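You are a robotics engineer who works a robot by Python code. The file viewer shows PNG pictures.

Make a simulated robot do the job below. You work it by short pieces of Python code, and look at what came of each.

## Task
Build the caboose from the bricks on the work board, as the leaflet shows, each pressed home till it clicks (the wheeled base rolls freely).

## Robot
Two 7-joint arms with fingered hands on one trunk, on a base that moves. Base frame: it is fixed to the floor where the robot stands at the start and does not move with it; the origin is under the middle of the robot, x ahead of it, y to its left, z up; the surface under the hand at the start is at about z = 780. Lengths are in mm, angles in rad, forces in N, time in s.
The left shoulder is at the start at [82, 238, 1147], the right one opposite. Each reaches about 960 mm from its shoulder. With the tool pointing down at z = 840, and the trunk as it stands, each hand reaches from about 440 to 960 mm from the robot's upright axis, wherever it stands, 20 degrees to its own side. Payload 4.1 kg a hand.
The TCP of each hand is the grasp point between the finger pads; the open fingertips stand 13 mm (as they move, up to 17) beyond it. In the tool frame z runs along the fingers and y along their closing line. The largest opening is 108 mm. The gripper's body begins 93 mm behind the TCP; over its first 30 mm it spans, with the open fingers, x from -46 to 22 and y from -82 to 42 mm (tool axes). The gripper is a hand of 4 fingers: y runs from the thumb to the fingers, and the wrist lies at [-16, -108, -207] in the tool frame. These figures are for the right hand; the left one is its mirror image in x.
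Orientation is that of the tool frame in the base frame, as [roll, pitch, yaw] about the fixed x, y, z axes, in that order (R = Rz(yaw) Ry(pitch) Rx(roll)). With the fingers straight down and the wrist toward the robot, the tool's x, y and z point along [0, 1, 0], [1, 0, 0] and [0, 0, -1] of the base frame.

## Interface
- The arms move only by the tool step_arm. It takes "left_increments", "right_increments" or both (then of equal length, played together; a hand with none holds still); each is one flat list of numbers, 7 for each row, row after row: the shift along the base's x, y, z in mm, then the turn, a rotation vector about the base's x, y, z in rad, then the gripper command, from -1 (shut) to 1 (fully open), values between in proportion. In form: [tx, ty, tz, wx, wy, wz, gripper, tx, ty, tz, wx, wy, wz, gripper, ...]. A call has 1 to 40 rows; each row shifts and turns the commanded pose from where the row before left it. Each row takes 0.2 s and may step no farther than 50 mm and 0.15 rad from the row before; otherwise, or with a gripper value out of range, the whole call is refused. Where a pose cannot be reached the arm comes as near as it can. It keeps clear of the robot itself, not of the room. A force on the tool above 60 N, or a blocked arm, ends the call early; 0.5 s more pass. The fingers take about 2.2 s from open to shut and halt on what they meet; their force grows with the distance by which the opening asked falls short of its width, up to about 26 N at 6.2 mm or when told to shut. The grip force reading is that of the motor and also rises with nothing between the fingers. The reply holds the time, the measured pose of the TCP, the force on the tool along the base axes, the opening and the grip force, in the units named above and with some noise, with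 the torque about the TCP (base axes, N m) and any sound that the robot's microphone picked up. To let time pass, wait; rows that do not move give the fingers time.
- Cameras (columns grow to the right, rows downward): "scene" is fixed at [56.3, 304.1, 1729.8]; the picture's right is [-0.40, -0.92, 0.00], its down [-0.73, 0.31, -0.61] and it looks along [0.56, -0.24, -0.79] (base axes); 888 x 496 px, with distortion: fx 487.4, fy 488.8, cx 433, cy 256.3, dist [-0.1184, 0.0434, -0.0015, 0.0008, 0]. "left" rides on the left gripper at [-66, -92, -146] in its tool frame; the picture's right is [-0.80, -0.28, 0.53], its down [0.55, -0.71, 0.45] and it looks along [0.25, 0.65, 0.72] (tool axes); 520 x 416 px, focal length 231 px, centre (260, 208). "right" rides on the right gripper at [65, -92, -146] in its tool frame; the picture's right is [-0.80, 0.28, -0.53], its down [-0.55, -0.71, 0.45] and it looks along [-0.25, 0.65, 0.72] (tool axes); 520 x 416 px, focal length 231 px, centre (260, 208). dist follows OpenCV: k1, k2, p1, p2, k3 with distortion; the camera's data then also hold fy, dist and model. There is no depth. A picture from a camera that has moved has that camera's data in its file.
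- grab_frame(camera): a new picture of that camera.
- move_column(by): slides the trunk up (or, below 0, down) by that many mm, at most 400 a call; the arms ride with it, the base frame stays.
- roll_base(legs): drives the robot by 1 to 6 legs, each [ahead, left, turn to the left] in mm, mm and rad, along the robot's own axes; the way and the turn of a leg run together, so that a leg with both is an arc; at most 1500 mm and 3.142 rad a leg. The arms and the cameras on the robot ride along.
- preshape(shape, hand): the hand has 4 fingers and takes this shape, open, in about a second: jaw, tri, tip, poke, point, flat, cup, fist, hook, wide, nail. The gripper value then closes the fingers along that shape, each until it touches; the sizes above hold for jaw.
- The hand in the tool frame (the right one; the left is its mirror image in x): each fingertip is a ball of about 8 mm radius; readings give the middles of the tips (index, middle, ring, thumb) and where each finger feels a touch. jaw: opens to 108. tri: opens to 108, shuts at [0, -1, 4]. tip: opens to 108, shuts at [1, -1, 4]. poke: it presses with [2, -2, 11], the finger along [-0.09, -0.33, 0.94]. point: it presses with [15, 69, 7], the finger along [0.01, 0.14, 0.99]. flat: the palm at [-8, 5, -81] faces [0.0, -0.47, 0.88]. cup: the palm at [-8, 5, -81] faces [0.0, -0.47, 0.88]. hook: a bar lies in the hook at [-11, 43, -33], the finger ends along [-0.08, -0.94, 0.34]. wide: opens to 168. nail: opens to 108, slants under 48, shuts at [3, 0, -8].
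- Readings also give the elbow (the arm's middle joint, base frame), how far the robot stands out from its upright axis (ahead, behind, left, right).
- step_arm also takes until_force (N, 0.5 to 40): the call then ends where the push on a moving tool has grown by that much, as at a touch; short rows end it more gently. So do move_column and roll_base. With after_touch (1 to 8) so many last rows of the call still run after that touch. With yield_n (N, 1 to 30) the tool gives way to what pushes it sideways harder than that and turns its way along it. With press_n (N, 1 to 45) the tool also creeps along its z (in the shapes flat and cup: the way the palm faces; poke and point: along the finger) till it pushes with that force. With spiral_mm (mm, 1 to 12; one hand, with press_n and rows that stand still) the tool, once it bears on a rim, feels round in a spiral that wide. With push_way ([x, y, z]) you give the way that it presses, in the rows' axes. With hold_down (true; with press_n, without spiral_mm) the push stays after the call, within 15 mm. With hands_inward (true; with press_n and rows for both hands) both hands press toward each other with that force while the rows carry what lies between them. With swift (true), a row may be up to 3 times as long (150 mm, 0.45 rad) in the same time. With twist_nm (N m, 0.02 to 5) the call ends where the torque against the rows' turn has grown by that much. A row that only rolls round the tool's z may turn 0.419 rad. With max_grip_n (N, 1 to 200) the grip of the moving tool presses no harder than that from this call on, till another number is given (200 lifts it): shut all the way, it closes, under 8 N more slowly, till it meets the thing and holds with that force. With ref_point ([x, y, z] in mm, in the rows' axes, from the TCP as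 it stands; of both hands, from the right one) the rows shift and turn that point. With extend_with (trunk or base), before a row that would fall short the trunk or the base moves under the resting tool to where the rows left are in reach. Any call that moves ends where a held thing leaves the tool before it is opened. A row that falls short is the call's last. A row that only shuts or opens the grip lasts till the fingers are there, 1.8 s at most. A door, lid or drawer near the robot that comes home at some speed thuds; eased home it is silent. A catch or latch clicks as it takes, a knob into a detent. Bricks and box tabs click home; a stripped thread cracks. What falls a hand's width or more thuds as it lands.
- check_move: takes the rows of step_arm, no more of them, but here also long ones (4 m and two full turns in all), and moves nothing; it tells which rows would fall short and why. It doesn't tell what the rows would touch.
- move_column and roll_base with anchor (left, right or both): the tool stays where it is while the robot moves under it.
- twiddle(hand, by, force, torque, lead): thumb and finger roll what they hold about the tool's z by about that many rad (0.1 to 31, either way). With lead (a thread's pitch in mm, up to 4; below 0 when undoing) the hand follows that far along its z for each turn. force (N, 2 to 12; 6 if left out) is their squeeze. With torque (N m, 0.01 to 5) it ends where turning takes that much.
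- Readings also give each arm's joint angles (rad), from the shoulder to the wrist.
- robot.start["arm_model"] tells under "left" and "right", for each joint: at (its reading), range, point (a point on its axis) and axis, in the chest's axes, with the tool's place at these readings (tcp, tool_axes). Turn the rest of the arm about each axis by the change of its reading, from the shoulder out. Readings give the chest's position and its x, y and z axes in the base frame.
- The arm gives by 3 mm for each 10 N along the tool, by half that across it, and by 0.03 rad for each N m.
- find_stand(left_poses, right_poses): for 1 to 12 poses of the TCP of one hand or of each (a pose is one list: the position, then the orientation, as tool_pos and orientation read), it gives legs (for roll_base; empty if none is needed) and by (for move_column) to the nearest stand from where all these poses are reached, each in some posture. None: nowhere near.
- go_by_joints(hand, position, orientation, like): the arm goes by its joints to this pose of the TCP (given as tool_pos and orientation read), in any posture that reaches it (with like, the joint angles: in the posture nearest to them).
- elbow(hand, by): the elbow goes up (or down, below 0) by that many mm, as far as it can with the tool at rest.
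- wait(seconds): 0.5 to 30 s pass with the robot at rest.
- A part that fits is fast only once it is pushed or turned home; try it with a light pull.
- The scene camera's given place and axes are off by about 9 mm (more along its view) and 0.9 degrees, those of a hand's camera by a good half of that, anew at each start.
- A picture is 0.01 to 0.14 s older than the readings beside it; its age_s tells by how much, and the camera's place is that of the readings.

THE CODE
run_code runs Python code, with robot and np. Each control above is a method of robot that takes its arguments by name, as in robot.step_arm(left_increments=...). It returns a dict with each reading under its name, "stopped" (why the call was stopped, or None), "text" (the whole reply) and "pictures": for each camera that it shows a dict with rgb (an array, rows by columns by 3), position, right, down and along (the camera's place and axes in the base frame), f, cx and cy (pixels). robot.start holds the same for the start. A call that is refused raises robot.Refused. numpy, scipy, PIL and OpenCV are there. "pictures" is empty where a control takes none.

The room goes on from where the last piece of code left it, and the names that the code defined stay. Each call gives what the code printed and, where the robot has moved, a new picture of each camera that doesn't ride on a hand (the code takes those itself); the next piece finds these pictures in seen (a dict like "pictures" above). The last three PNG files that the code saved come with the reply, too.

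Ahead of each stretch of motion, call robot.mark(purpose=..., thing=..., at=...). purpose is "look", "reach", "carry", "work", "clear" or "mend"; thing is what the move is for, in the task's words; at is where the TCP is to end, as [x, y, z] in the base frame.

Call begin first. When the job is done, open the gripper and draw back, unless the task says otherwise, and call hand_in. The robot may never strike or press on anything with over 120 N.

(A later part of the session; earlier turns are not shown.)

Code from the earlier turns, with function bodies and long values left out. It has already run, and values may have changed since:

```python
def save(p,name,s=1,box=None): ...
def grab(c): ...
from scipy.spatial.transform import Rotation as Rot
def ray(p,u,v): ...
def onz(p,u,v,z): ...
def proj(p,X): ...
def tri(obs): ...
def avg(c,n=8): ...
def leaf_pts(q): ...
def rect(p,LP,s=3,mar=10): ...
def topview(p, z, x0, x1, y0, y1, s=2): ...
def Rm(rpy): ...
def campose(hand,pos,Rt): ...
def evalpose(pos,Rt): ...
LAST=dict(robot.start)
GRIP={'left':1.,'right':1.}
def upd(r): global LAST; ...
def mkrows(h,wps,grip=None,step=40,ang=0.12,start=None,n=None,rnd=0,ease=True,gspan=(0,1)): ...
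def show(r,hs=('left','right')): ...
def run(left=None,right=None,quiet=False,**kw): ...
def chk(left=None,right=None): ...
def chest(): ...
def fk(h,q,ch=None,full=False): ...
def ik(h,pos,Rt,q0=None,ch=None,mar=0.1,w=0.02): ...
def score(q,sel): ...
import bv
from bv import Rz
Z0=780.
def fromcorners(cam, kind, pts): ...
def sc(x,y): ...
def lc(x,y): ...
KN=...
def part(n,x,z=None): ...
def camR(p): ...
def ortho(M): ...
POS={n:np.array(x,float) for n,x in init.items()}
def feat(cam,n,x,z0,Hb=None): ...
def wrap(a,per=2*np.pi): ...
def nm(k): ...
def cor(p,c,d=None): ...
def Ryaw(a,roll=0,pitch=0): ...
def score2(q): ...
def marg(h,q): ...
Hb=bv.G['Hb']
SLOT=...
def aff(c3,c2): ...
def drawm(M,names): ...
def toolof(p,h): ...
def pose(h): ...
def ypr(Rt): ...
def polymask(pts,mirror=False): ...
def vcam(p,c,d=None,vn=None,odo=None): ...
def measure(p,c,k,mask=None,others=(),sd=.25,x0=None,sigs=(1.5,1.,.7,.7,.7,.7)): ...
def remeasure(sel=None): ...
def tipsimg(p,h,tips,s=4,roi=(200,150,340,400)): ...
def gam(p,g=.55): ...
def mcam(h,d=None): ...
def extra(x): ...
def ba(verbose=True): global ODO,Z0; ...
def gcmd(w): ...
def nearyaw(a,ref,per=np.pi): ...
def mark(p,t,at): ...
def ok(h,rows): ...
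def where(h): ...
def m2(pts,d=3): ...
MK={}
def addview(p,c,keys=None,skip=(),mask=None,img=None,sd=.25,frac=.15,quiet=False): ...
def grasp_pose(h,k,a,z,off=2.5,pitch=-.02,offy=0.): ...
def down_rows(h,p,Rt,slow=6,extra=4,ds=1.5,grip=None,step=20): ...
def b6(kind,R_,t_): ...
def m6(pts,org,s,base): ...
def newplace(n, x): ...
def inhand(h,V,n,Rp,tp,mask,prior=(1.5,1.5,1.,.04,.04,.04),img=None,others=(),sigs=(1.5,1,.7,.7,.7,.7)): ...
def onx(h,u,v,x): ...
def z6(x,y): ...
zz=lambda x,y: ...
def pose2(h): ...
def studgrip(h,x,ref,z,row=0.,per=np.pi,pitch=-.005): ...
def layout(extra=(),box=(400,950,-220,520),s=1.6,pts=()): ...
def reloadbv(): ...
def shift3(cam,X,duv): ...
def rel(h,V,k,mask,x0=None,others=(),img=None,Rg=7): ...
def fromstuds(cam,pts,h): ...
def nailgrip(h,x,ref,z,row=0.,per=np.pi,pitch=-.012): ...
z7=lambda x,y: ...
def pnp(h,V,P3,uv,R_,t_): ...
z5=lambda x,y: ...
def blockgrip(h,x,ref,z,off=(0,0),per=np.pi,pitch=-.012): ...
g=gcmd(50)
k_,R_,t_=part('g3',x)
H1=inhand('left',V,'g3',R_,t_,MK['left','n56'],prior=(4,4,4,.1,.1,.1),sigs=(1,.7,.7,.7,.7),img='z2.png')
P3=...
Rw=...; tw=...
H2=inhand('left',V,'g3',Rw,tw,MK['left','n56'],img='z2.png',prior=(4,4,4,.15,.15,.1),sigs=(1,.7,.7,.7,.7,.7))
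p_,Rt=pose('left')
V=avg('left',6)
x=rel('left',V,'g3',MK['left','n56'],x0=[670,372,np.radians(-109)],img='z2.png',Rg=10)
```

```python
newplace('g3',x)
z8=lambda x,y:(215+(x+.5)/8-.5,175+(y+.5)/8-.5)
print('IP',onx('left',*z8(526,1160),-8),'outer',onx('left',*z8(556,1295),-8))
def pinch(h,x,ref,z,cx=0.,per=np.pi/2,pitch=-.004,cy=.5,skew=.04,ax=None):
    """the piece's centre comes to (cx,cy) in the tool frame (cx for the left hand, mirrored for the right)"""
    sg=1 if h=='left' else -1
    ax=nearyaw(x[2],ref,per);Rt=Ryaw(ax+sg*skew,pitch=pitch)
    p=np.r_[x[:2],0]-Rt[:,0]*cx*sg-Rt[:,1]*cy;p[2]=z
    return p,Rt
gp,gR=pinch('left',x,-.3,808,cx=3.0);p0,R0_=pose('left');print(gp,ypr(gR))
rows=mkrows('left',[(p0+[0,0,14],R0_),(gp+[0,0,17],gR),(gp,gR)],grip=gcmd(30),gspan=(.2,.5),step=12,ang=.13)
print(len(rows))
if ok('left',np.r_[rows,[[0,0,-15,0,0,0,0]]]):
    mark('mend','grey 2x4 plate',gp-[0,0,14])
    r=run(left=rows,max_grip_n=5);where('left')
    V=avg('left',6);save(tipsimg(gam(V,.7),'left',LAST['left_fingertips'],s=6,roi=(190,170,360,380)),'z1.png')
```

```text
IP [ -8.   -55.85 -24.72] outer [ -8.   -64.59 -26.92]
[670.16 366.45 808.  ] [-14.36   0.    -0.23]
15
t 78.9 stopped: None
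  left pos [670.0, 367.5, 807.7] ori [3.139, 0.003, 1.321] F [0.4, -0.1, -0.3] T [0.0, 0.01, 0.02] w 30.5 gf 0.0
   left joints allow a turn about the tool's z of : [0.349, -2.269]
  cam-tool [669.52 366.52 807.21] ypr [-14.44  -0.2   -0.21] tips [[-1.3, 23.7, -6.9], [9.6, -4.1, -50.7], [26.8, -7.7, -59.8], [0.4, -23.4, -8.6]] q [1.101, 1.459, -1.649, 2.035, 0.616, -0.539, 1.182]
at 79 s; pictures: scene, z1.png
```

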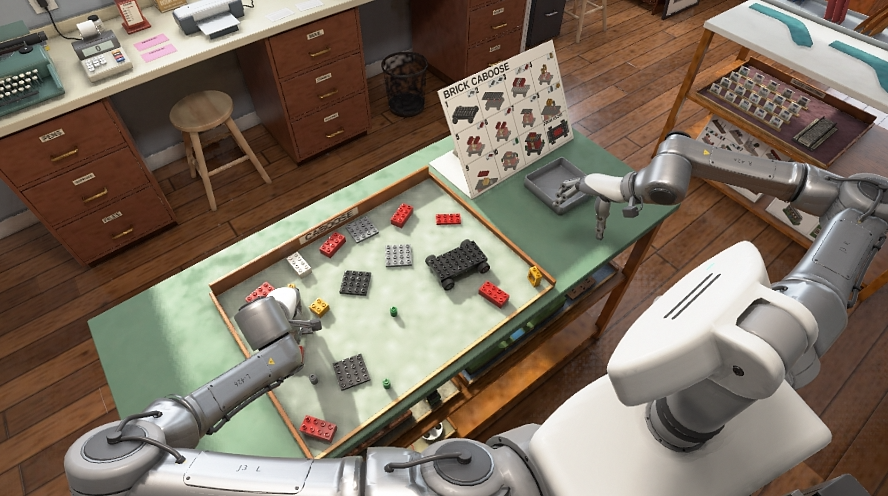

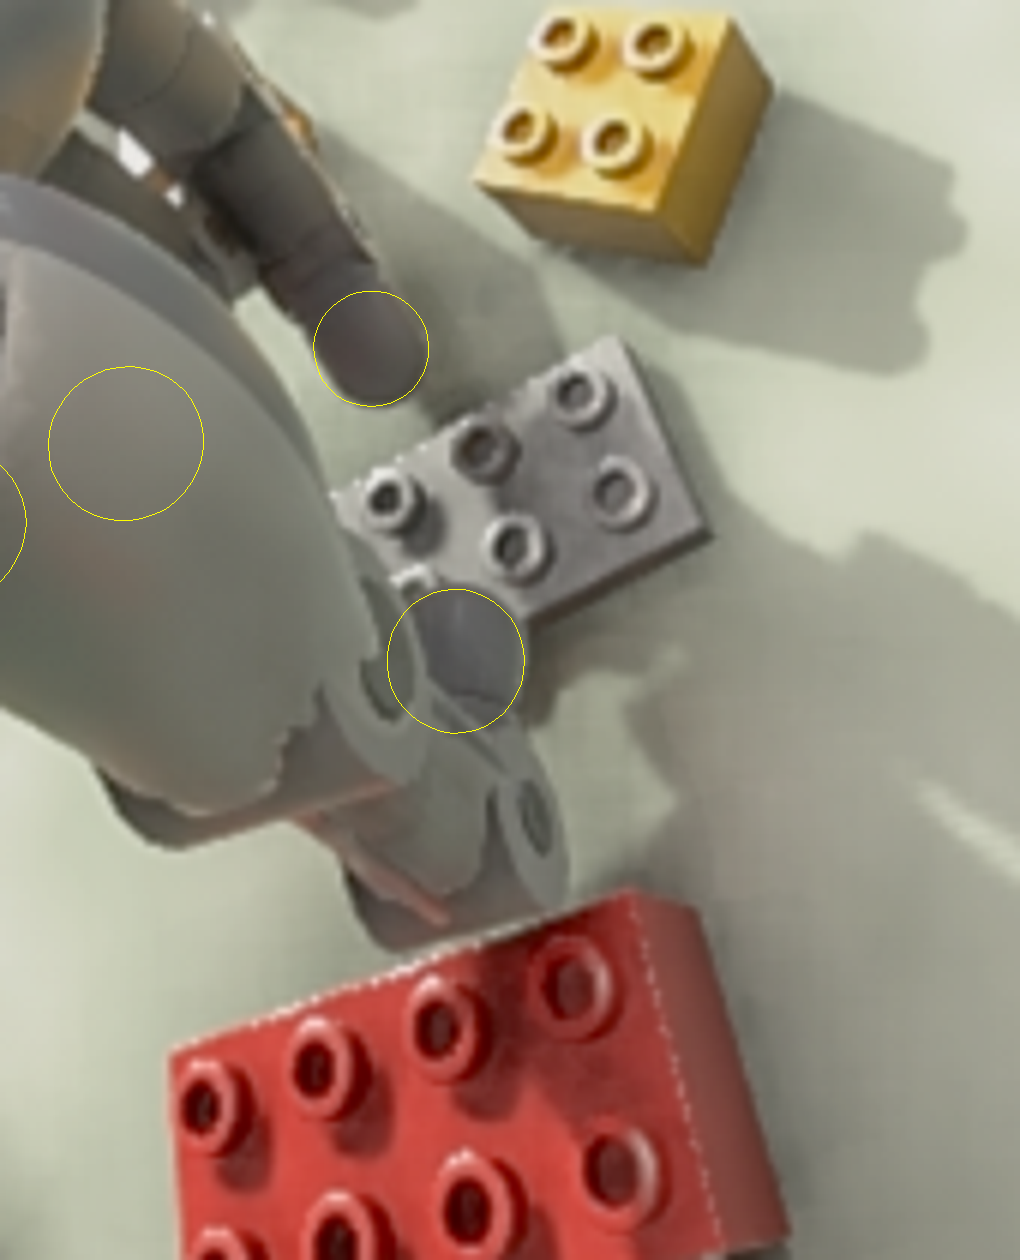

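```python
import inspect
S=avg('scene',4);V=avg('left',8)
save(S,'s.png',2)
save(V,'l.png',2)
print({k:v for k,v in LAST.items() if k!='text'})
print(LAST['text'])
```

```text
wrist_force': [-0.7, 0.0, -0.2], 'right_ft_torque': [-0.01, 0.0, 0.03], 'right_grip_width': 107.6, 'right_grip_force': 0.0, 'right_shape': 'jaw', 'right_fingertips': [[9.5, 61.4, 4.8], [-9.2, 62.2, 4.7], [-27.8, 61.8, 0.0], [-6.6, -61.1, 2.4]], 'right_joint angles': [0.717, 1.508, -0.744, 2.049, -1.874, 0.768, -2.543], 'right_elbow': [265.7, -603.6, 1151.0], 'trunk travel left (down, up)': [-645.0, 295.0], 'robot x, y, heading': [61.3, 2.4, -0.007], 'stands out': [668.0, 289.0, 666.0, 675.0], 'chest position': [67.3, 0.3, 1140.0], 'chest axes': [[1.0, -0.0018, -0.0034], [0.0018, 1.0, -0.0001], [0.0034, 0.0001, 1.0]], 'pictures': {'scene': {'position': array([  56.3,  304.1, 1729.8]), 'right': array([-0.4 , -0.92,  0.  ]), 'down': array([-0.73,  0.31, -0.61]), 'along': array([ 0.56, -0.24, -0.79]), 'f': 487.4, 'cx': 433.0, 'cy': 256.3, 'fy': 488.8, 'dist': array([-0.12,  0.04, -0.  ,  0.  ,  0.  ]), 'model': 'radial', 'age_s': 0.037, 'rgb': array([[[135, 135, 131],
        [135, 135, 133],
        [134, 133, 132],
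        ...,
        [ 95,  54,  31],
        [ 99,  57,  33],
        [101,  58,  32]],

       [[136, 135, 130],
        [134, 133, 130],
        [135, 133, 131],
        ...,
        [ 98,  57,  34],
        [100,  58,  34],
        [102,  58,  33]],

       [[133, 132, 127],
        [134, 133, 129],
        [134, 133, 130],
        ...,
        [ 98,  56,  33],
        [100,  57,  33],
        [ 99,  53,  29]],

       ...,

       [[101,  68,  45],
        [100,  67,  44],
        [ 99,  66,  43],
        ...,
        [132, 118, 106],
        [ 61,  41,  25],
        [ 67,  43,  25]],

       [[101,  67,  44],
        [100,  67,  43],
        [ 98,  65,  41],
        ...,
        [ 97,  81,  70],
        [ 62,  40,  25],
        [ 69,  45,  27]],

       [[ 99,  65,  41],
        [ 95,  61,  38],
        [ 94,  61,  38],
        ...,
        [ 76,  59,  48],
        [ 63,  39,  24],
        [ 68,  42,  26]]], shape=(496, 888, 3), dtype=uint8)}, 'right': {'position': array([ 457.7,  -48.4, 1205.5]), 'right': array([ 0.28, -0.8 ,  0.53]), 'down': array([-0.71, -0.55, -0.45]), 'along': array([ 0.65, -0.25, -0.72]), 'f': 230.9, 'cx': 260.0, 'cy': 208.0, 'age_s': 0.05, 'rgb': array([[[108,  61,  31],
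        [107,  61,  31],
        [106,  60,  31],
        ...,
        [125, 128, 137],
        [124, 128, 136],
        [124, 129, 136]],

       [[106,  60,  30],
        [106,  60,  30],
        [105,  59,  30],
        ...,
        [124, 127, 136],
        [123, 127, 135],
        [123, 127, 135]],

       [[107,  62,  32],
        [107,  62,  32],
        [106,  59,  30],
        ...,
        [125, 129, 137],
        [122, 126, 134],
        [122, 126, 134]],

       ...,

       [[105,  84,  46],
        [104,  84,  47],
        [104,  85,  50],
        ...,
        [255, 255, 255],
        [255, 255, 255],
        [255, 255, 255]],

       [[138, 113,  67],
        [137, 114,  69],
        [129, 107,  64],
        ...,
        [255, 255, 255],
        [255, 255, 255],
        [255, 255, 255]],

       [[143, 115,  63],
        [142, 115,  64],
        [139, 115,  65],
        ...,
        [245, 245, 252],
        [255, 255, 255],
        [254, 253, 254]]], shape=(416, 520, 3), dtype=uint8)}, 'left': {'position': array([ 448.1,  312.7, 1224.9]), 'right': array([-0.28, -0.8 , -0.53]), 'down': array([-0.71,  0.55, -0.45]), 'along': array([ 0.65,  0.25, -0.72]), 'f': 230.9, 'cx': 260.0, 'cy': 208.0, 'age_s': 0.056, 'rgb': array([[[122, 123, 121],
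        [122, 122, 120],
        [121, 121, 119],
        ...,
        [145, 117,  69],
        [139, 115,  73],
        [114,  94,  62]],

       [[123, 122, 121],
        [123, 122, 120],
        [123, 122, 120],
        ...,
        [143, 116,  71],
        [129, 106,  68],
        [ 99,  81,  53]],

       [[125, 123, 121],
        [123, 121, 119],
        [122, 121, 119],
        ...,
        [137, 113,  71],
        [123, 102,  69],
        [ 88,  73,  51]],

       ...,

       [[ 55,  50,  43],
        [ 55,  50,  42],
        [ 55,  50,  42],
        ...,
        [ 93,  84,  57],
        [ 94,  84,  57],
        [ 96,  85,  59]],

       [[ 55,  50,  43],
        [ 54,  49,  42],
        [ 55,  50,  42],
        ...,
        [ 95,  85,  59],
        [103,  93,  67],
        [109,  98,  73]],

       [[ 55,  50,  44],
        [ 55,  51,  44],
        [ 54,  49,  42],
        ...,
        [ 98,  89,  64],
        [106,  95,  71],
        [118, 106,  82]]], shape=(416, 520, 3), dtype=uint8)}}, 'arm_model': {'left': {'at': [0.58713, 1.34774, -0.07924, 2.32792, 1.25454, -1.64986, 0.91019], 'range': [[-1.15192, 2.96706], [-0.40143, 2.56563], [-2.56563, 2.56563], [0.03491, 2.51327], [-2.86234, 2.86234], [-2.00713, 2.00713], [-3.00197, 3.00197]], 'point': [[65.8, 164.6, 0.7], [77.8, 237.1, 4.3], [109.7, 346.3, -11.7], [211.3, 595.3, -34.5], [282.8, 529.9, 18.2], [422.3, 393.3, 146.6], [455.6, 393.3, 102.9]], 'axis': [[0.0011, -0.9551, -0.2964], [0.8306, -0.1642, 0.5321], [-0.2772, -0.9506, 0.1394], [0.4157, -0.2495, -0.8746], [-0.4391, 0.7871, -0.4332], [-0.6277, -0.6138, -0.4788], [-0.606, -0.0007, 0.7955]], 'slides': [False, False, False, False, False, False, False], 'tcp': [531.6, 377.2, -59.8], 'tool_axes': [[-0.0006, 1.0, 0.0004], [1.0, 0.0006, 0.0052], [0.0052, 0.0005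, -1.0]]}, 'right': {'at': [1.43484, 0.99327, -0.88418, 2.03994, -1.95774, 1.69297, -1.88269], 'range': [[-1.15192, 2.96706], [-0.40143, 2.56563], [-2.56563, 2.56563], [0.03491, 2.51327], [-2.86234, 2.86234], [-2.00713, 2.00713], [-3.00197, 3.00197]], 'point': [[65.8, -166.7, 0.4], [87.3, -234.8, 18.4], [174.8, -308.4, 28.9], [397.0, -457.2, 64.8], [444.4, -365.0, 102.4], [432.8, -133.0, 128.2], [466.2, -132.9, 84.5]], 'axis': [[-0.0011, -0.9556, 0.2946], [-0.1321, -0.2919, -0.9473], [0.7617, -0.6414, 0.0915], [-0.2999, -0.2239, 0.9273], [0.1679, 0.9445, 0.2824], [-0.7564, 0.3071, -0.5775], [0.607, 0.0007, -0.7947]], 'slides': [False, False, False, False, False, False, False], 'tcp': [542.3, -116.6, -78.1], 'tool_axes': [[-0.0002, 1.0, 0.0007], [1.0, 0.0001, 0.0065], [0.0065, 0.0007, -1.0]]}}, "right joints allow a turn about the tool's z of": [5.934, -0.175], 'left_mean force': [-0.34, -0.04, -0.3], 'right_mean force': [-0.4, 0.2, 0.11], "left joints allow a turn about the tool's z of": [0.349, -2.269], 'left_touch': [[4.5, 30.8, 0.0], None, None, [6.0, -30.5, 2.0]], 'stopped in row 3 (left hand)': 'the held thing left the tool; the commanded pose is now the measured one', 'stopped in row 5 (left hand)': 'the held thing left the tool; the commanded pose is now the measured one', 'stopped in row 4 (left hand)': 'the held thing left the tool; the commanded pose is now the measured one', 'stopped in row 7 (left hand)': 'the held thing left the tool; the commanded pose is now the measured one'}
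time: 78.9
left_tool_pos: [670.0, 367.5, 807.7]
left_orientation: [3.139, 0.003, 1.321]
left_wrist_force: [0.4, -0.1, -0.3]
left_ft_torque: [0.0, 0.01, 0.02]
left_grip_width: 30.5
left_grip_force: 0.0
left_shape: nail
left_fingertips: [[-1.3, 23.7, -6.9], [9.6, -4.1, -50.7], [26.8, -7.7, -59.8], [0.4, -23.4, -8.6]]
left_joint angles: [1.101, 1.459, -1.649, 2.035, 0.616, -0.539, 1.182]
left_elbow: [316.4, 584.0, 1171.6]
right_tool_pos: [613.0, -289.0, 919.2]
right_orientation: [3.021, -0.124, 1.865]
right_wrist_force: [-0.7, 0.0, -0.2]
right_ft_torque: [-0.01, 0.0, 0.03]
right_grip_width: 107.6
right_grip_force: 0.0
right_shape: jaw
right_fingertips: [[9.5, 61.4, 4.8], [-9.2, 62.2, 4.7], [-27.8, 61.8, 0.0], [-6.6, -61.1, 2.4]]
right_joint angles: [0.717, 1.508, -0.744, 2.049, -1.874, 0.768, -2.543]
right_elbow: [265.7, -603.6, 1151.0]
left joints allow a turn about the tool's z of: [0.349, -2.269]
trunk travel left (down, up): [-645.0, 295.0]
robot x, y, heading: [61.3, 2.4, -0.007]
stands out: [668.0, 289.0, 666.0, 675.0]
chest position: [67.3, 0.3, 1140.0]
chest axes: [[1.0, -0.0018, -0.0034], [0.0018, 1.0, -0.0001], [0.0034, 0.0001, 1.0]]
at 79 s; pictures: s.png, l.png
```

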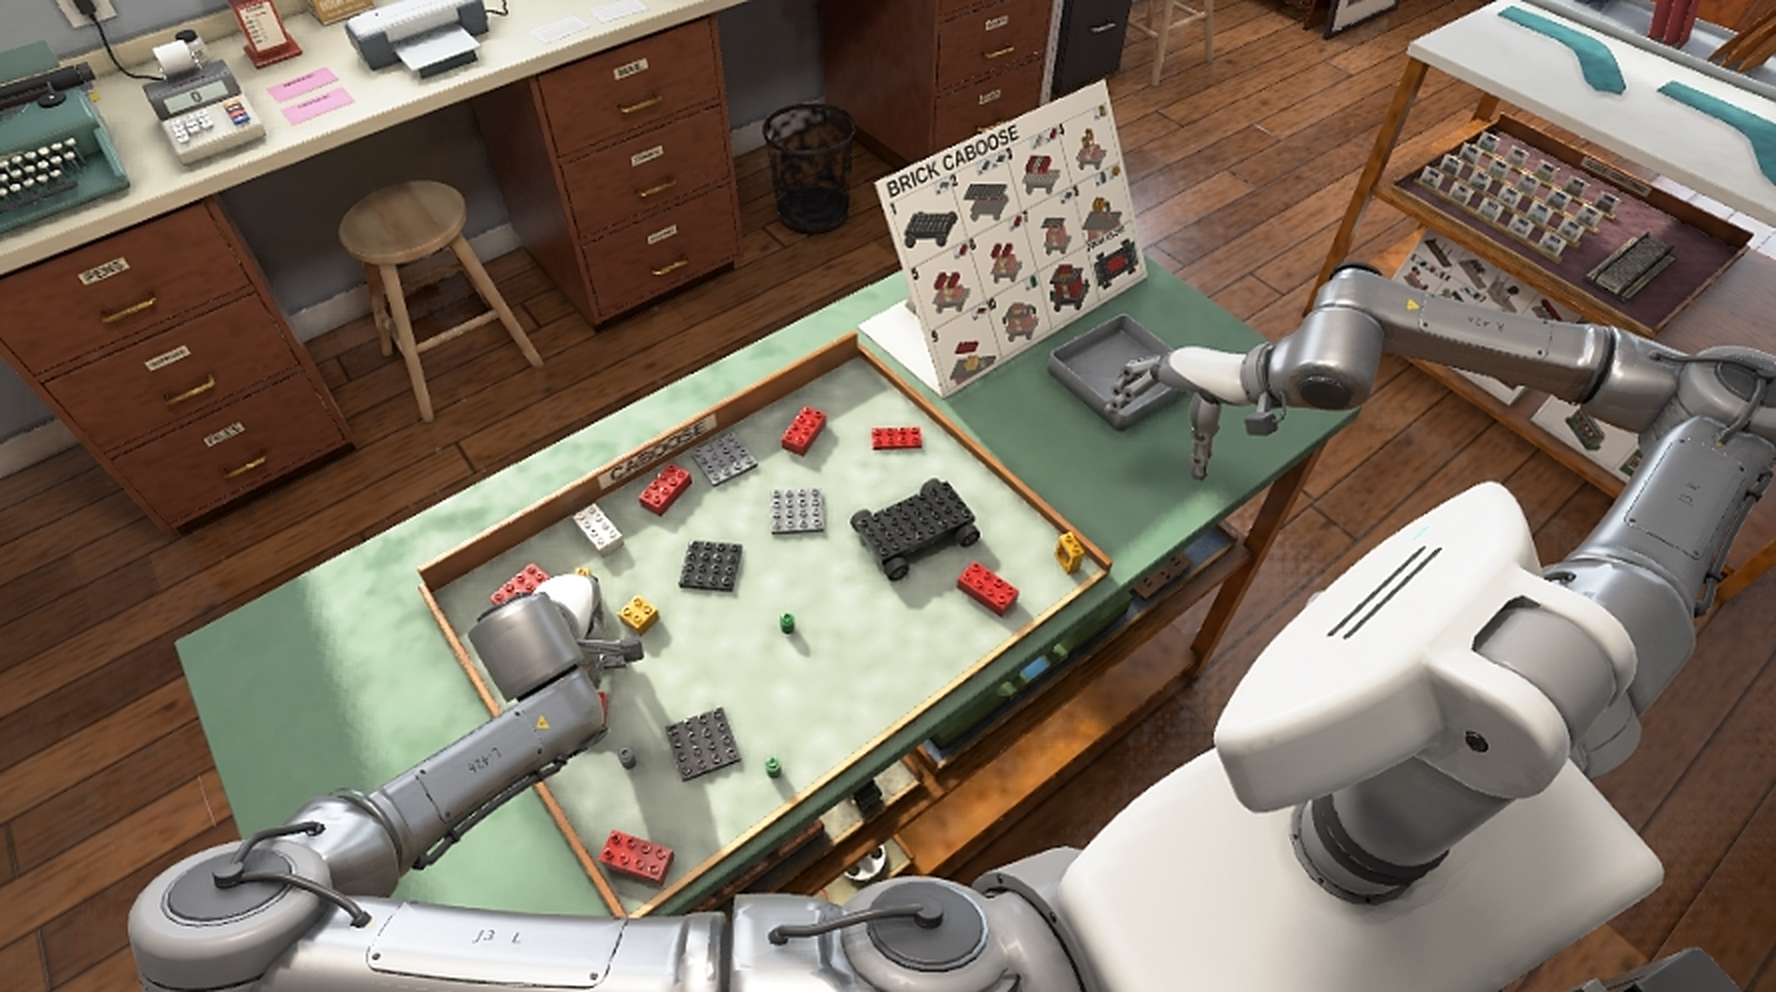

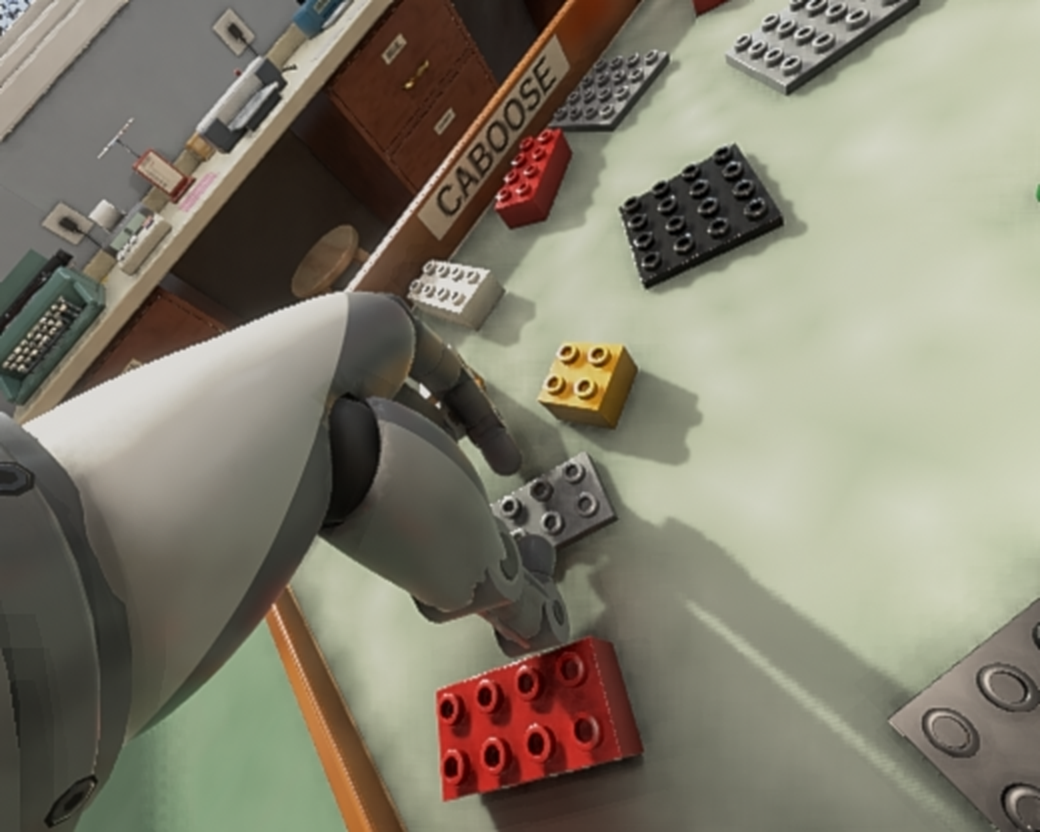

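```python
print(MK.keys())
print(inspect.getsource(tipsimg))
m=MK['left','n40']&MK['left','n21'] if MK['left','n40'].mean()>.5 else MK['left','n40']|MK['left','n21']
print(MK['left','n40'].mean(), MK['left','n40'].dtype)
x=rel('left',V,'g3',m,img='a.png',Rg=4)
x6=rel('left',V,'r6',m,img='b.png',Rg=5)
save(gam(V['rgb'],.7) if True else V,'c.png',6,(200,200,340,360))
print(toolof(V,'left'))
```

```text
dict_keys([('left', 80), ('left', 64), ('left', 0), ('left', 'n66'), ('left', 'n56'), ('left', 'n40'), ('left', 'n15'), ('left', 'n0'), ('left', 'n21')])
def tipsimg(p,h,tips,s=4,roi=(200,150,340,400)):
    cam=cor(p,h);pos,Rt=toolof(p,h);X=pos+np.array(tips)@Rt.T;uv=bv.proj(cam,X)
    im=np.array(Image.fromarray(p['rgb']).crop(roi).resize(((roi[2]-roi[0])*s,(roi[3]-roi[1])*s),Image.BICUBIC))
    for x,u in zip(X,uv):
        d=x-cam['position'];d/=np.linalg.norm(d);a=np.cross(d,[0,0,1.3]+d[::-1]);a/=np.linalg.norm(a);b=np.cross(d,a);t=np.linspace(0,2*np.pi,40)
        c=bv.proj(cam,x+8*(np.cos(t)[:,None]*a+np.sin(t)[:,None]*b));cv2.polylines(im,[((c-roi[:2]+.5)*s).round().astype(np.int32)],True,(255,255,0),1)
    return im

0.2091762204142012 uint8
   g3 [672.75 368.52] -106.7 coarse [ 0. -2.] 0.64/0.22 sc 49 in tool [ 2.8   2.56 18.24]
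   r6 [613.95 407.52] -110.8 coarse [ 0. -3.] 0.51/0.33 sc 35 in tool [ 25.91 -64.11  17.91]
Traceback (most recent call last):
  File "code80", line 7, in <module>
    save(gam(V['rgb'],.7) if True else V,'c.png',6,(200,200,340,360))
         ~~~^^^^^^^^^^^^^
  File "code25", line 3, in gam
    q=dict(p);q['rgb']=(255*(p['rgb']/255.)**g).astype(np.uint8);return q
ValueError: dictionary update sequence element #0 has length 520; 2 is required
at 79 s; pictures: a.png, b.png
```

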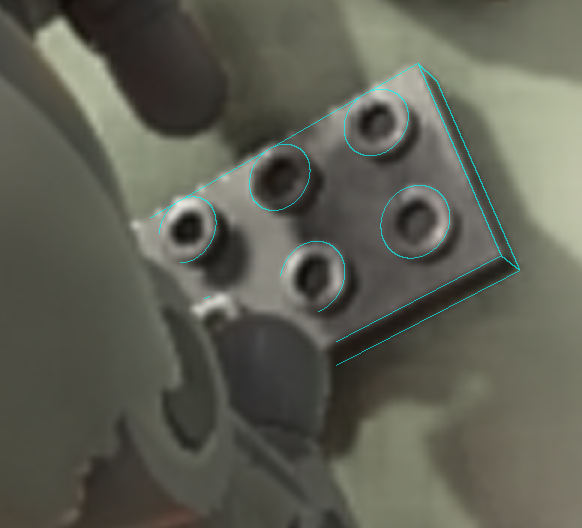

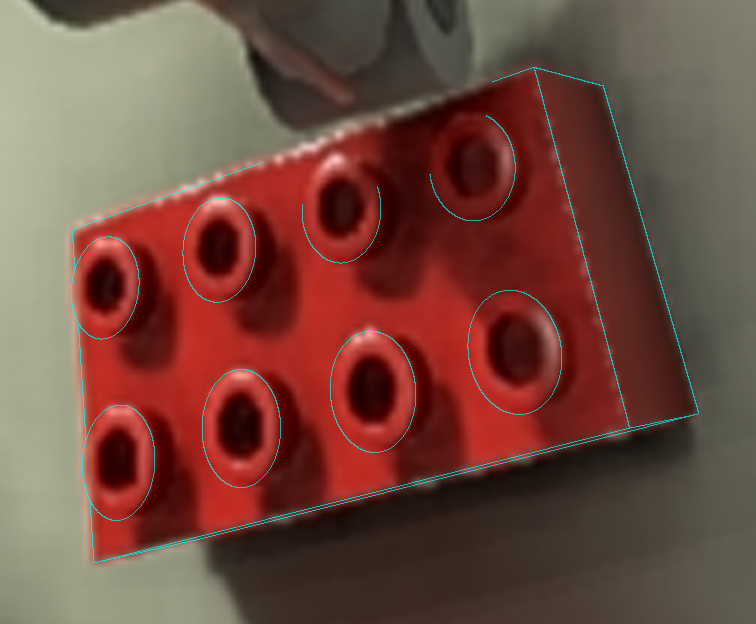

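```python
POS['g3']=x
p,Rt=toolof(V,'left')
mark('reach','grey 2x4 plate',[671.5,366.3,794])
tgt=p+Rt[:,1]*2.0+Rt[:,0]*0.3;tgt[2]=796.5
rows=mkrows('left',[(tgt,Rt)],n=2,start=(p,Rt),ease=False)
r=run(left=rows)
g=GRIP['left']
r=run(left=[[0,0,0,0,0,0,g]]*4,press_n=3)
print(r['text'])
V=avg('left',4);save(V,'l.png',5,(200,200,340,380))
```

```text
t 79.5 stopped: None
  left pos [672.6, 365.3, 797.7] ori [3.139, 0.003, 1.321] F [0.4, -0.2, -0.2] T [-0.02, 0.06, 0.02] w 30.5 gf 0.0
   left joints allow a turn about the tool's z of : [0.349, -2.269]
t 80.7 stopped: None
  left pos [671.7, 365.6, 793.0] ori [3.139, 0.003, 1.322] F [0.2, 1.6, 0.3] T [-0.01, -0.02, -0.01] w 30.3 gf 0.0
   left_mean force : [0.09, 0.18, 0.3]
   right_mean force : [-0.07, 0.03, 0.21]
   left joints allow a turn about the tool's z of : [0.349, -2.269]
time: 80.7
left_tool_pos: [671.7, 365.6, 793.0]
left_orientation: [3.139, 0.003, 1.322]
left_wrist_force: [0.2, 1.6, 0.3]
left_mean force: [0.09, 0.18, 0.3]
left_ft_torque: [-0.01, -0.02, -0.01]
left_grip_width: 30.3
left_grip_force: 0.0
left_shape: nail
left_fingertips: [[-2.2, 23.3, -6.7], [9.6, -4.1, -50.7], [26.8, -7.7, -59.8], [0.4, -23.4, -8.6]]
left_joint angles: [1.066, 1.433, -1.637, 2.005, 0.581, -0.531, 1.201]
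left_elbow: [318.5, 579.8, 1159.4]
right_tool_pos: [612.8, -289.1, 919.3]
right_orientation: [3.021, -0.124, 1.865]
right_wrist_force: [0.0, -0.1, -0.6]
right_mean force: [-0.07, 0.03, 0.21]
right_ft_torque: [-0.04, 0.03, 0.0]
right_grip_width: 107.6
right_grip_force: 0.1
right_shape: jaw
right_fingertips: [[9.5, 61.4, 4.8], [-9.2, 62.2, 4.7], [-27.8, 61.8, 0.0], [-6.6, -61.1, 2.4]]
right_joint angles: [0.717, 1.508, -0.744, 2.049, -1.874, 0.768, -2.543]
right_elbow: [265.7, -603.6, 1151.0]
left joints allow a turn about the tool's z of: [0.349, -2.269]
trunk travel left (down, up): [-645.0, 295.0]
robot x, y, heading: [61.3, 2.4, -0.007]
stands out: [670.0, 289.0, 664.0, 675.0]
chest position: [67.1, 0.3, 1140.1]
chest axes: [[1.0, -0.0018, -0.0032], [0.0018, 1.0, -0.0001], [0.0032, 0.0, 1.0]]
at 81 s; pictures: scene, l.png
```

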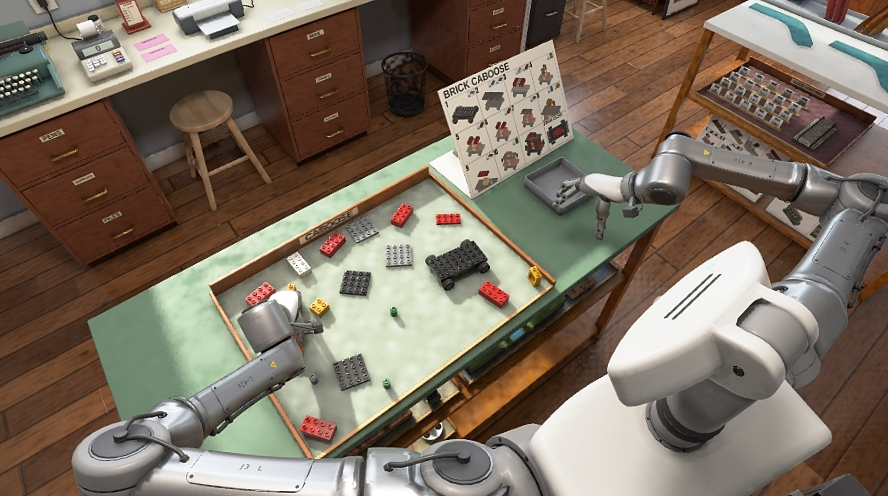

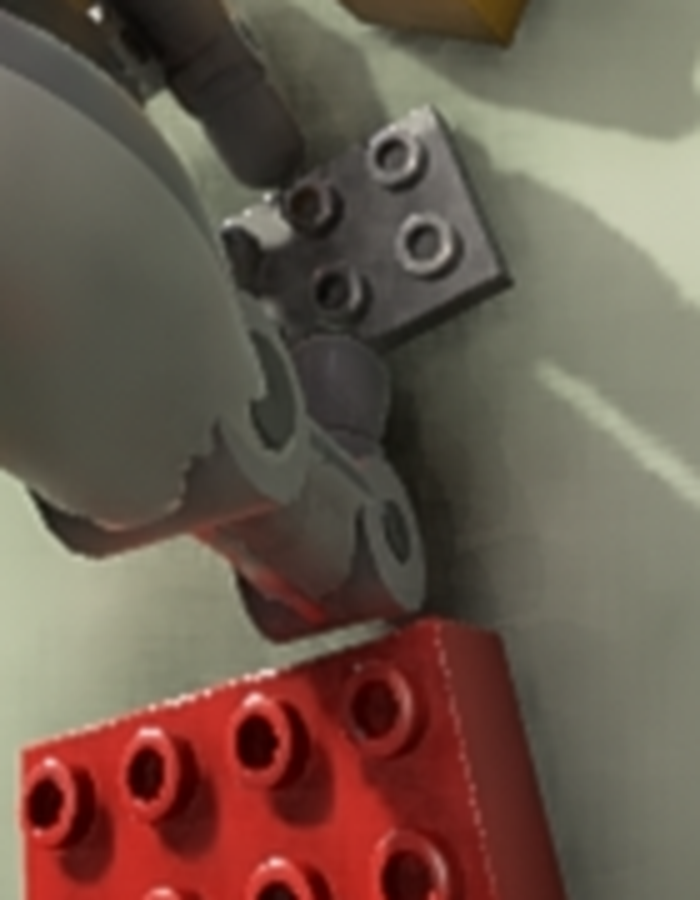

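```python
r=run(left=[[0,0,0,0,0,0,g]]*3,press_n=3)
print(r['left_fingertips'],r.get('left_touch'))
r=run(left=[[0,0,0,0,0,0,-1]],press_n=3,max_grip_n=5)
print(r['left_fingertips'],r.get('left_touch'))
V=avg('left',4);save(V,'l.png',5,(200,200,340,380))
```

```text
t 81.6 stopped: None
  left pos [671.8, 366.1, 792.5] ori [3.137, 0.003, 1.322] F [1.0, 2.2, 4.1] T [-0.01, -0.1, 0.05] w 31.1 gf 0.0
   left_mean force : [0.85, 1.1, 2.48]
   right_mean force : [0.34, 0.06, -0.23]
   left joints allow a turn about the tool's z of : [0.349, -2.269]
[[-0.8, 22.8, -7.3], [9.1, -4.2, -51.0], [26.8, -7.7, -59.8], [0.4, -23.4, -8.6]] None
t 82.5 stopped: None
  left pos [673.1, 366.7, 794.6] ori [3.135, 0.003, 1.323] F [0.2, 1.6, 8.5] T [-0.06, -0.07, 0.11] w 24.2 gf 4.9
   left joints allow a turn about the tool's z of : [0.349, -2.269]
[[-1.8, 19.0, -7.6], [9.4, -4.5, -52.3], [27.4, -7.6, -60.4], [0.2, -19.9, -8.9]] None
at 83 s; pictures: scene, l.png
```

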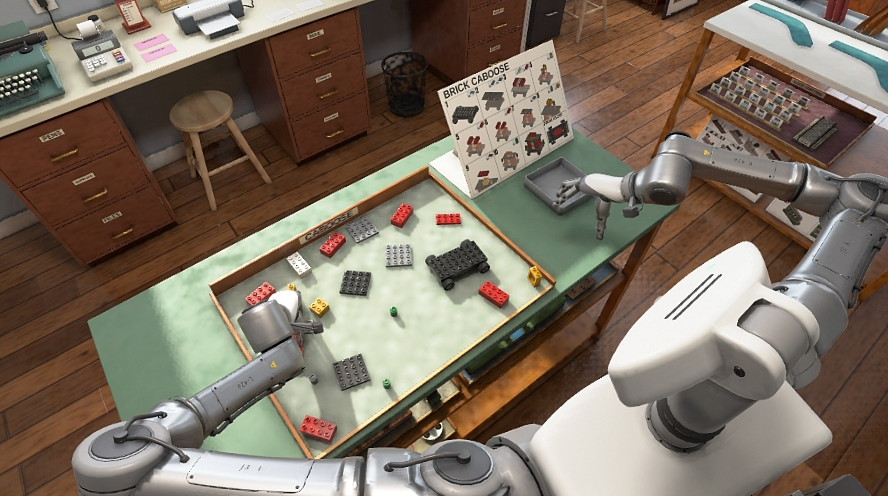

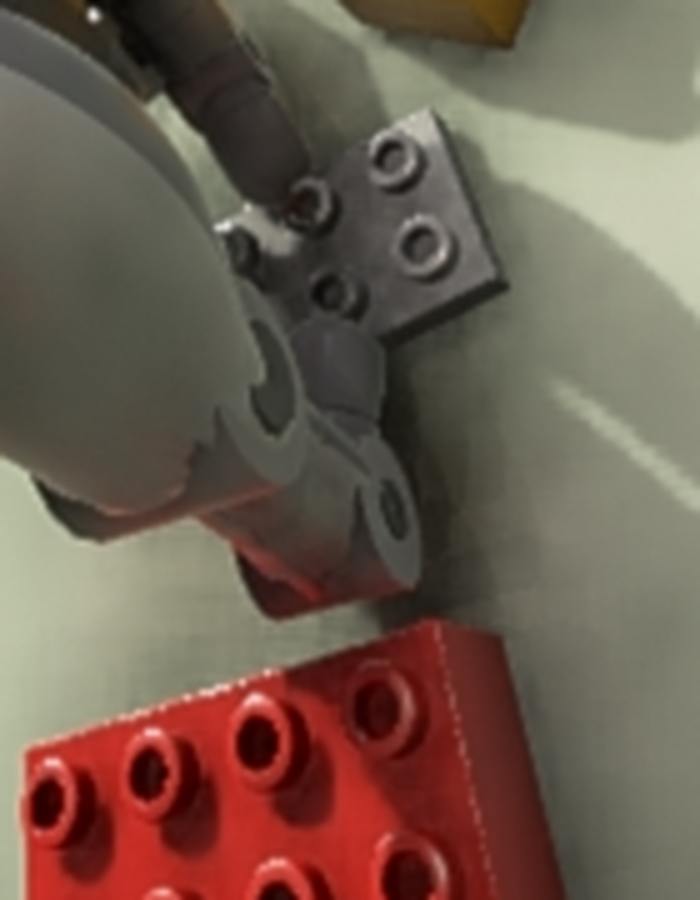

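```python
mark('carry','grey 2x4 plate',[684,-23,835])
r=run(left=[[0,0,8,0,0,0,-1]]*3)
print(r['left_fingertips'],r.get('left_touch'))
V=avg('left',4);save(V,'l.png',5,(200,200,340,380))
```

```text
t 83.6 stopped: None
  left pos [672.1, 365.5, 815.3] ori [3.14, 0.004, 1.32] F [-0.1, 0.2, -0.4] T [-0.04, 0.01, -0.02] w 13.3 gf 5.2
   left_touch : [[-3.3, 11.3, -2.2], None, None, [-6.2, -6.9, -1.9]]
   left joints allow a turn about the tool's z of : [0.349, -2.269]
[[-2.9, 11.7, -9.6], [9.3, -3.2, -62.0], [27.0, -5.5, -68.9], [-2.3, -12.0, -10.1]] [[-3.3, 11.3, -2.2], None, None, [-6.2, -6.9, -1.9]]
at 84 s; pictures: scene, l.png
```

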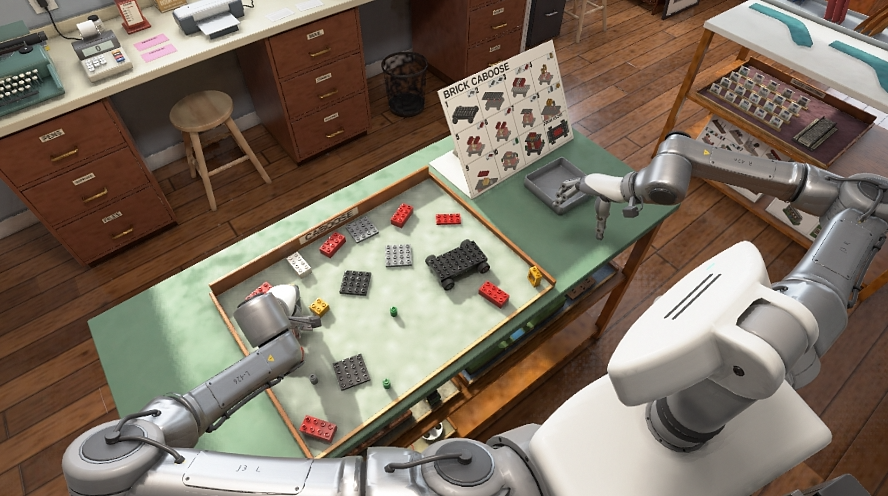

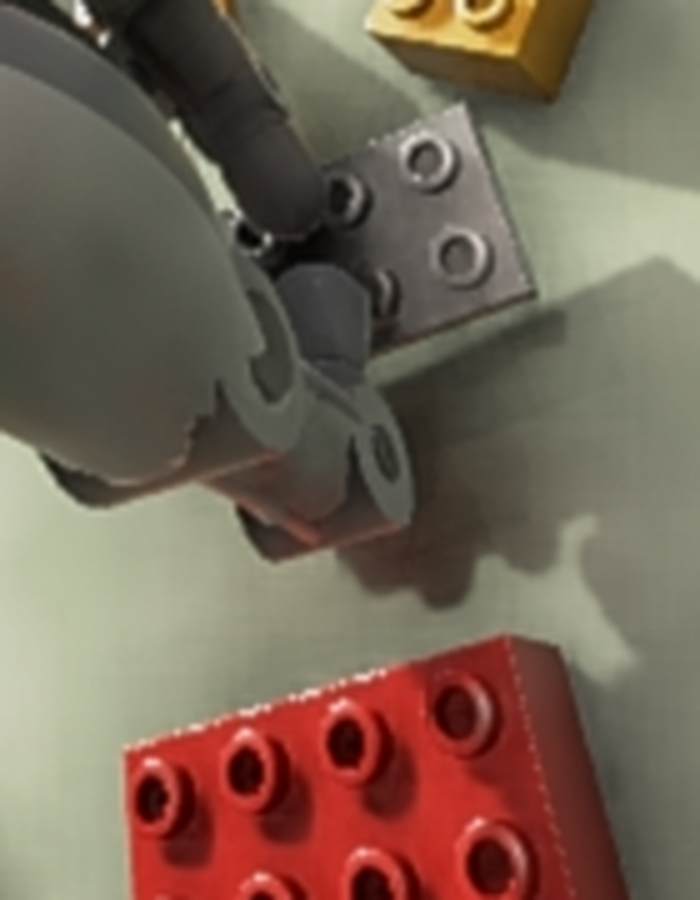

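```python
V=avg('left',8);save(V,'l.png',8,(220,200,330,300))
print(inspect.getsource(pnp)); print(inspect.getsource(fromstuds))
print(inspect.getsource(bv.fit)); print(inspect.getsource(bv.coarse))
```

```text
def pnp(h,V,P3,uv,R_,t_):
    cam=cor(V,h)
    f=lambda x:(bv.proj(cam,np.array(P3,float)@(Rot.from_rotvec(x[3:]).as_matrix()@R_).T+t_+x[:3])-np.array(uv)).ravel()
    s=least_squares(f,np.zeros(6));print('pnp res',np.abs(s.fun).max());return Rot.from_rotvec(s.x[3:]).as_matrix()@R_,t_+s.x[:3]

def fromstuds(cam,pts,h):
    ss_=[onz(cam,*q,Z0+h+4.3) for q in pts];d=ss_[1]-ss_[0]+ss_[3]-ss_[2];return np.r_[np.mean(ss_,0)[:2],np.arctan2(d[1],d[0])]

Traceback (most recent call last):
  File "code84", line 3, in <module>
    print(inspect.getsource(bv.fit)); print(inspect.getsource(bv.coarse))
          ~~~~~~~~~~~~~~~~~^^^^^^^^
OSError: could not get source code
at 84 s; pictures: l.png
```

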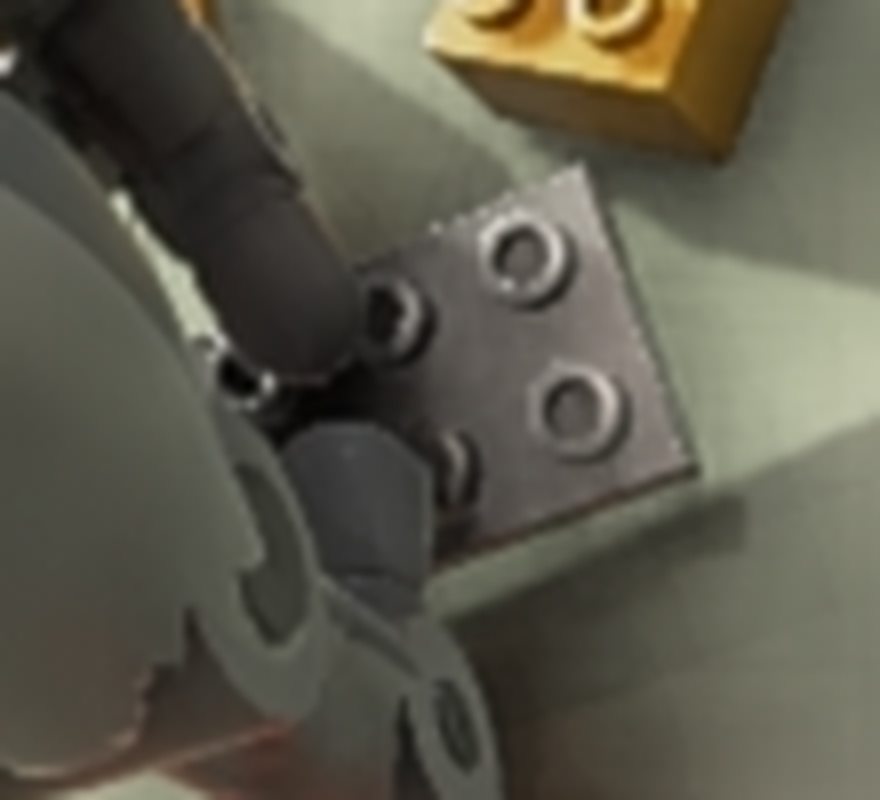

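```python
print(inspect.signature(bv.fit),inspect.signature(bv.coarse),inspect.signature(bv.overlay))
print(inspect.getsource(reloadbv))
def UV(pts,s=8,o=(220,200)): return [((u+.5)/s-.5+o[0],(v+.5)/s-.5+o[1]) for u,v in pts]
p,Rt=toolof(V,'left')
P3=[(24,8,10.7),(24,-8,10.7),(8,8,10.7),(8,-8,10.7),(-8,8,10.7),(31.7,15.8,6.4),(31.7,-15.8,6.4)]
uv=UV([(523,257),(577,410),(386,318),(430,470),(240,372),(580,163),(695,465)])
Rw,tw=pnp('left',V,P3,uv,Rz(x[2]),np.r_[p[:2],p[2]-4])
print(Rot.from_matrix(Rw).as_euler('xyz',degrees=True),(tw-p)@Rt)
m=MK['left','n15']|MK['left','n21']
H=inhand('left',V,'g3',Rw,tw,m,img='a.png',prior=(2,2,2,.1,.1,.1))
print(Rot.from_matrix(Rt@H[0]).as_euler('xyz',degrees=True))
```

```text
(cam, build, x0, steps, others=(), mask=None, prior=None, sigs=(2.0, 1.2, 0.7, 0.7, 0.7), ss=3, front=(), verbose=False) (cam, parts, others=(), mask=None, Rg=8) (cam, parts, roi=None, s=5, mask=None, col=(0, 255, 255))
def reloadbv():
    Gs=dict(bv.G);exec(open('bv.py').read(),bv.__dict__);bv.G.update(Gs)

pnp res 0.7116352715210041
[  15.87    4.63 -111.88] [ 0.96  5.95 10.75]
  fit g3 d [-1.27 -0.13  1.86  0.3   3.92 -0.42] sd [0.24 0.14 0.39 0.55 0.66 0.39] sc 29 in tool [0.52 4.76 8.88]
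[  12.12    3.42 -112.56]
at 84 s; pictures: a.png
```

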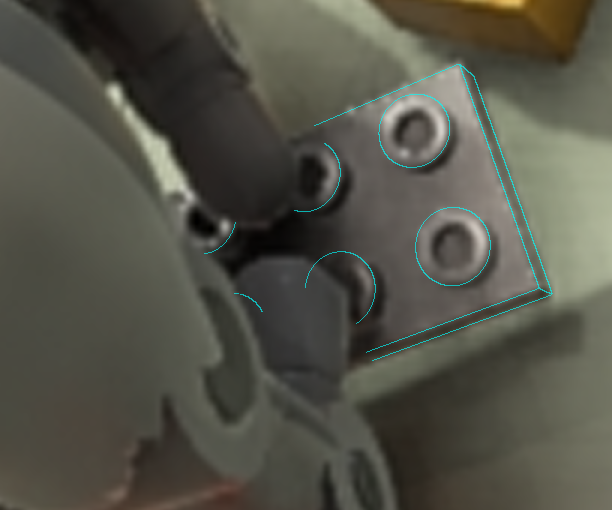

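```python
print(Hb, KN)
def slotpose(s,B=None,dz=0,flip=0):
    B=POS['base'] if B is None else B
    k,sx,sy,sz,sa=SLOT[s];f=bv.G['pitch']/16
    t=np.r_[B[:2],Z0+Hb]+Rz(B[2])@np.array([sx*f,sy*f,sz+dz])
    return Rz(B[2]+np.radians(sa+flip)),t
def handfor(H,Rp,tp):
    Rh=Rp@H[0].T;return tp-Rh@H[1],Rh
H=(H[0],np.array([-.2,3.8,7.5]))
Rp,tp=slotpose('deckM',dz=4.3+14,flip=180)
ph,Rh=handfor(H,Rp,tp);print(ph,ypr(Rh))
p,Rt=pose('left')
rows=mkrows('left',[(p+[0,-25,30],Rt),(ph+[0,30,8],Rh),(ph,Rh)],step=30,ang=.085,rnd=2,start=(p,Rt))
print(len(rows),ok('left',rows))
VR=avg('right',4);save(VR,'r.png',2)
```

```text
32.50932437062331 {'base': 'base', 'g1': 'p44', 'g2': 'p44', 'g3': 'p24', 'k1': 'p44', 'k2': 'p44', 'w': 'b24', 'r1': 'b24', 'r2': 'b24', 'r3': 'b24', 'r4': 'b24', 'r5': 'b24', 'r6': 'b24', 'rp': 'p24', 'y': 'b22', 'w1': 'win', 'w2': 'win', 'gr1': 'rnd', 'gr2': 'rnd', 'ch': 'rnd'}
[683.93 -21.04 847.91] [-75.57  -1.77  12.2 ]
17 True
at 84 s; pictures: scene, r.png
```

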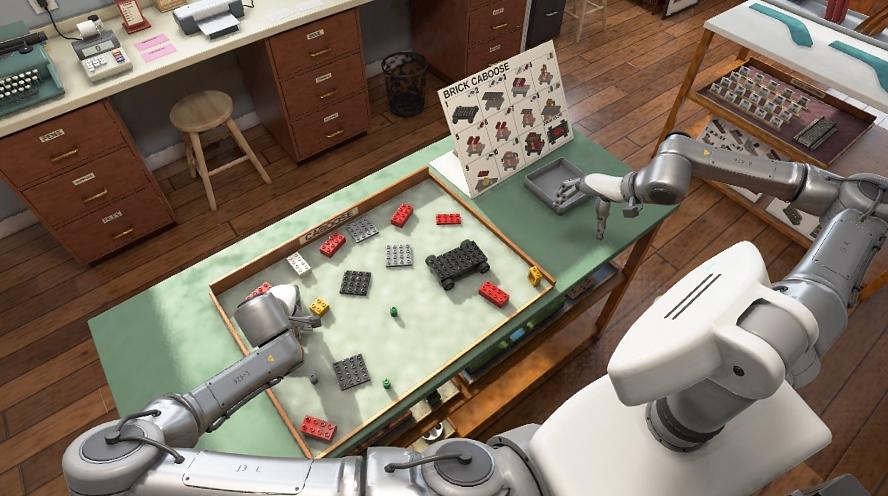

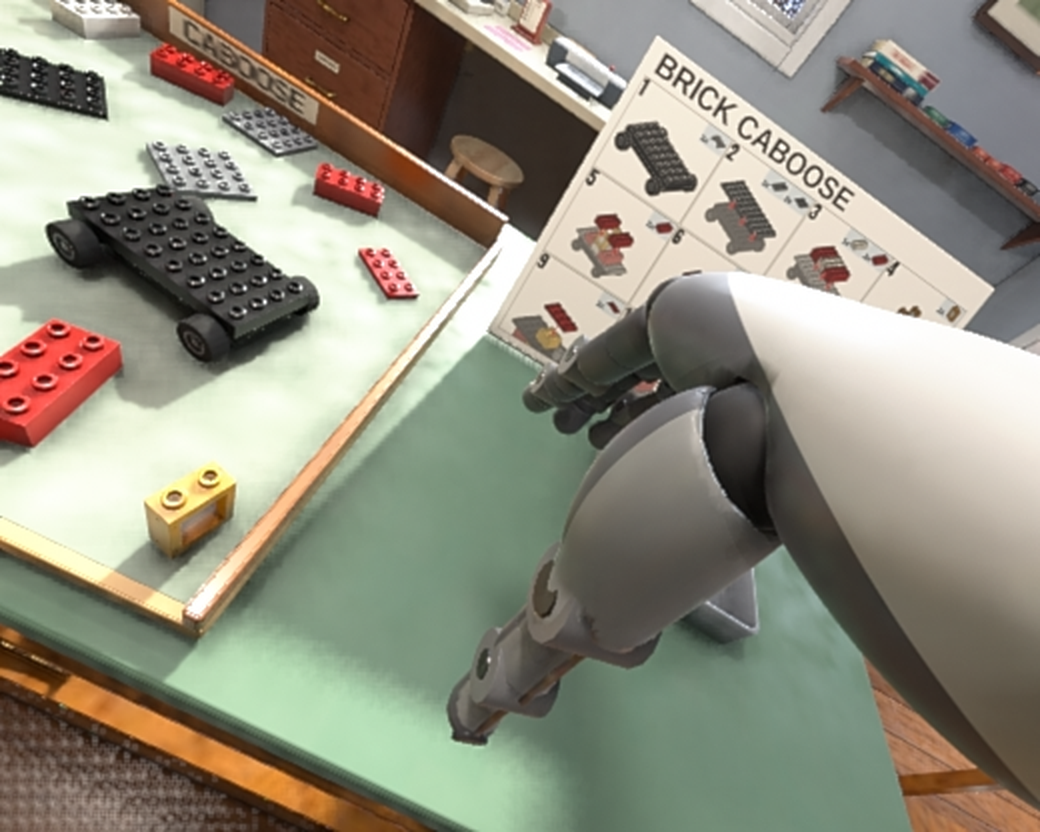

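```python
mark('carry','grey 2x4 plate',ph-[0,0,18])
r=run(left=rows)
print(r['left_fingertips'],r.get('left_touch'))
V=avg('left',8);VR=avg('right',8);save(gam(V,.7),'l.png',4,(160,150,400,380));save(gam(VR,.7),'r.png',5,(0,20,200,200))
```

```text
t 87.8 stopped: None
  left pos [683.7, -21.2, 850.7] ori [-2.921, 0.033, 0.252] F [0.2, -0.2, -0.2] T [-0.02, 0.01, 0.0] w 0.2 gf 4.7
   left joints allow a turn about the tool's z of : [1.571, -3.491]
[[-3.3, 5.8, -7.3], [9.3, -3.2, -62.0], [27.0, -5.5, -68.9], [-2.1, -6.5, -9.7]] None
at 88 s; pictures: scene, l.png, r.png
```

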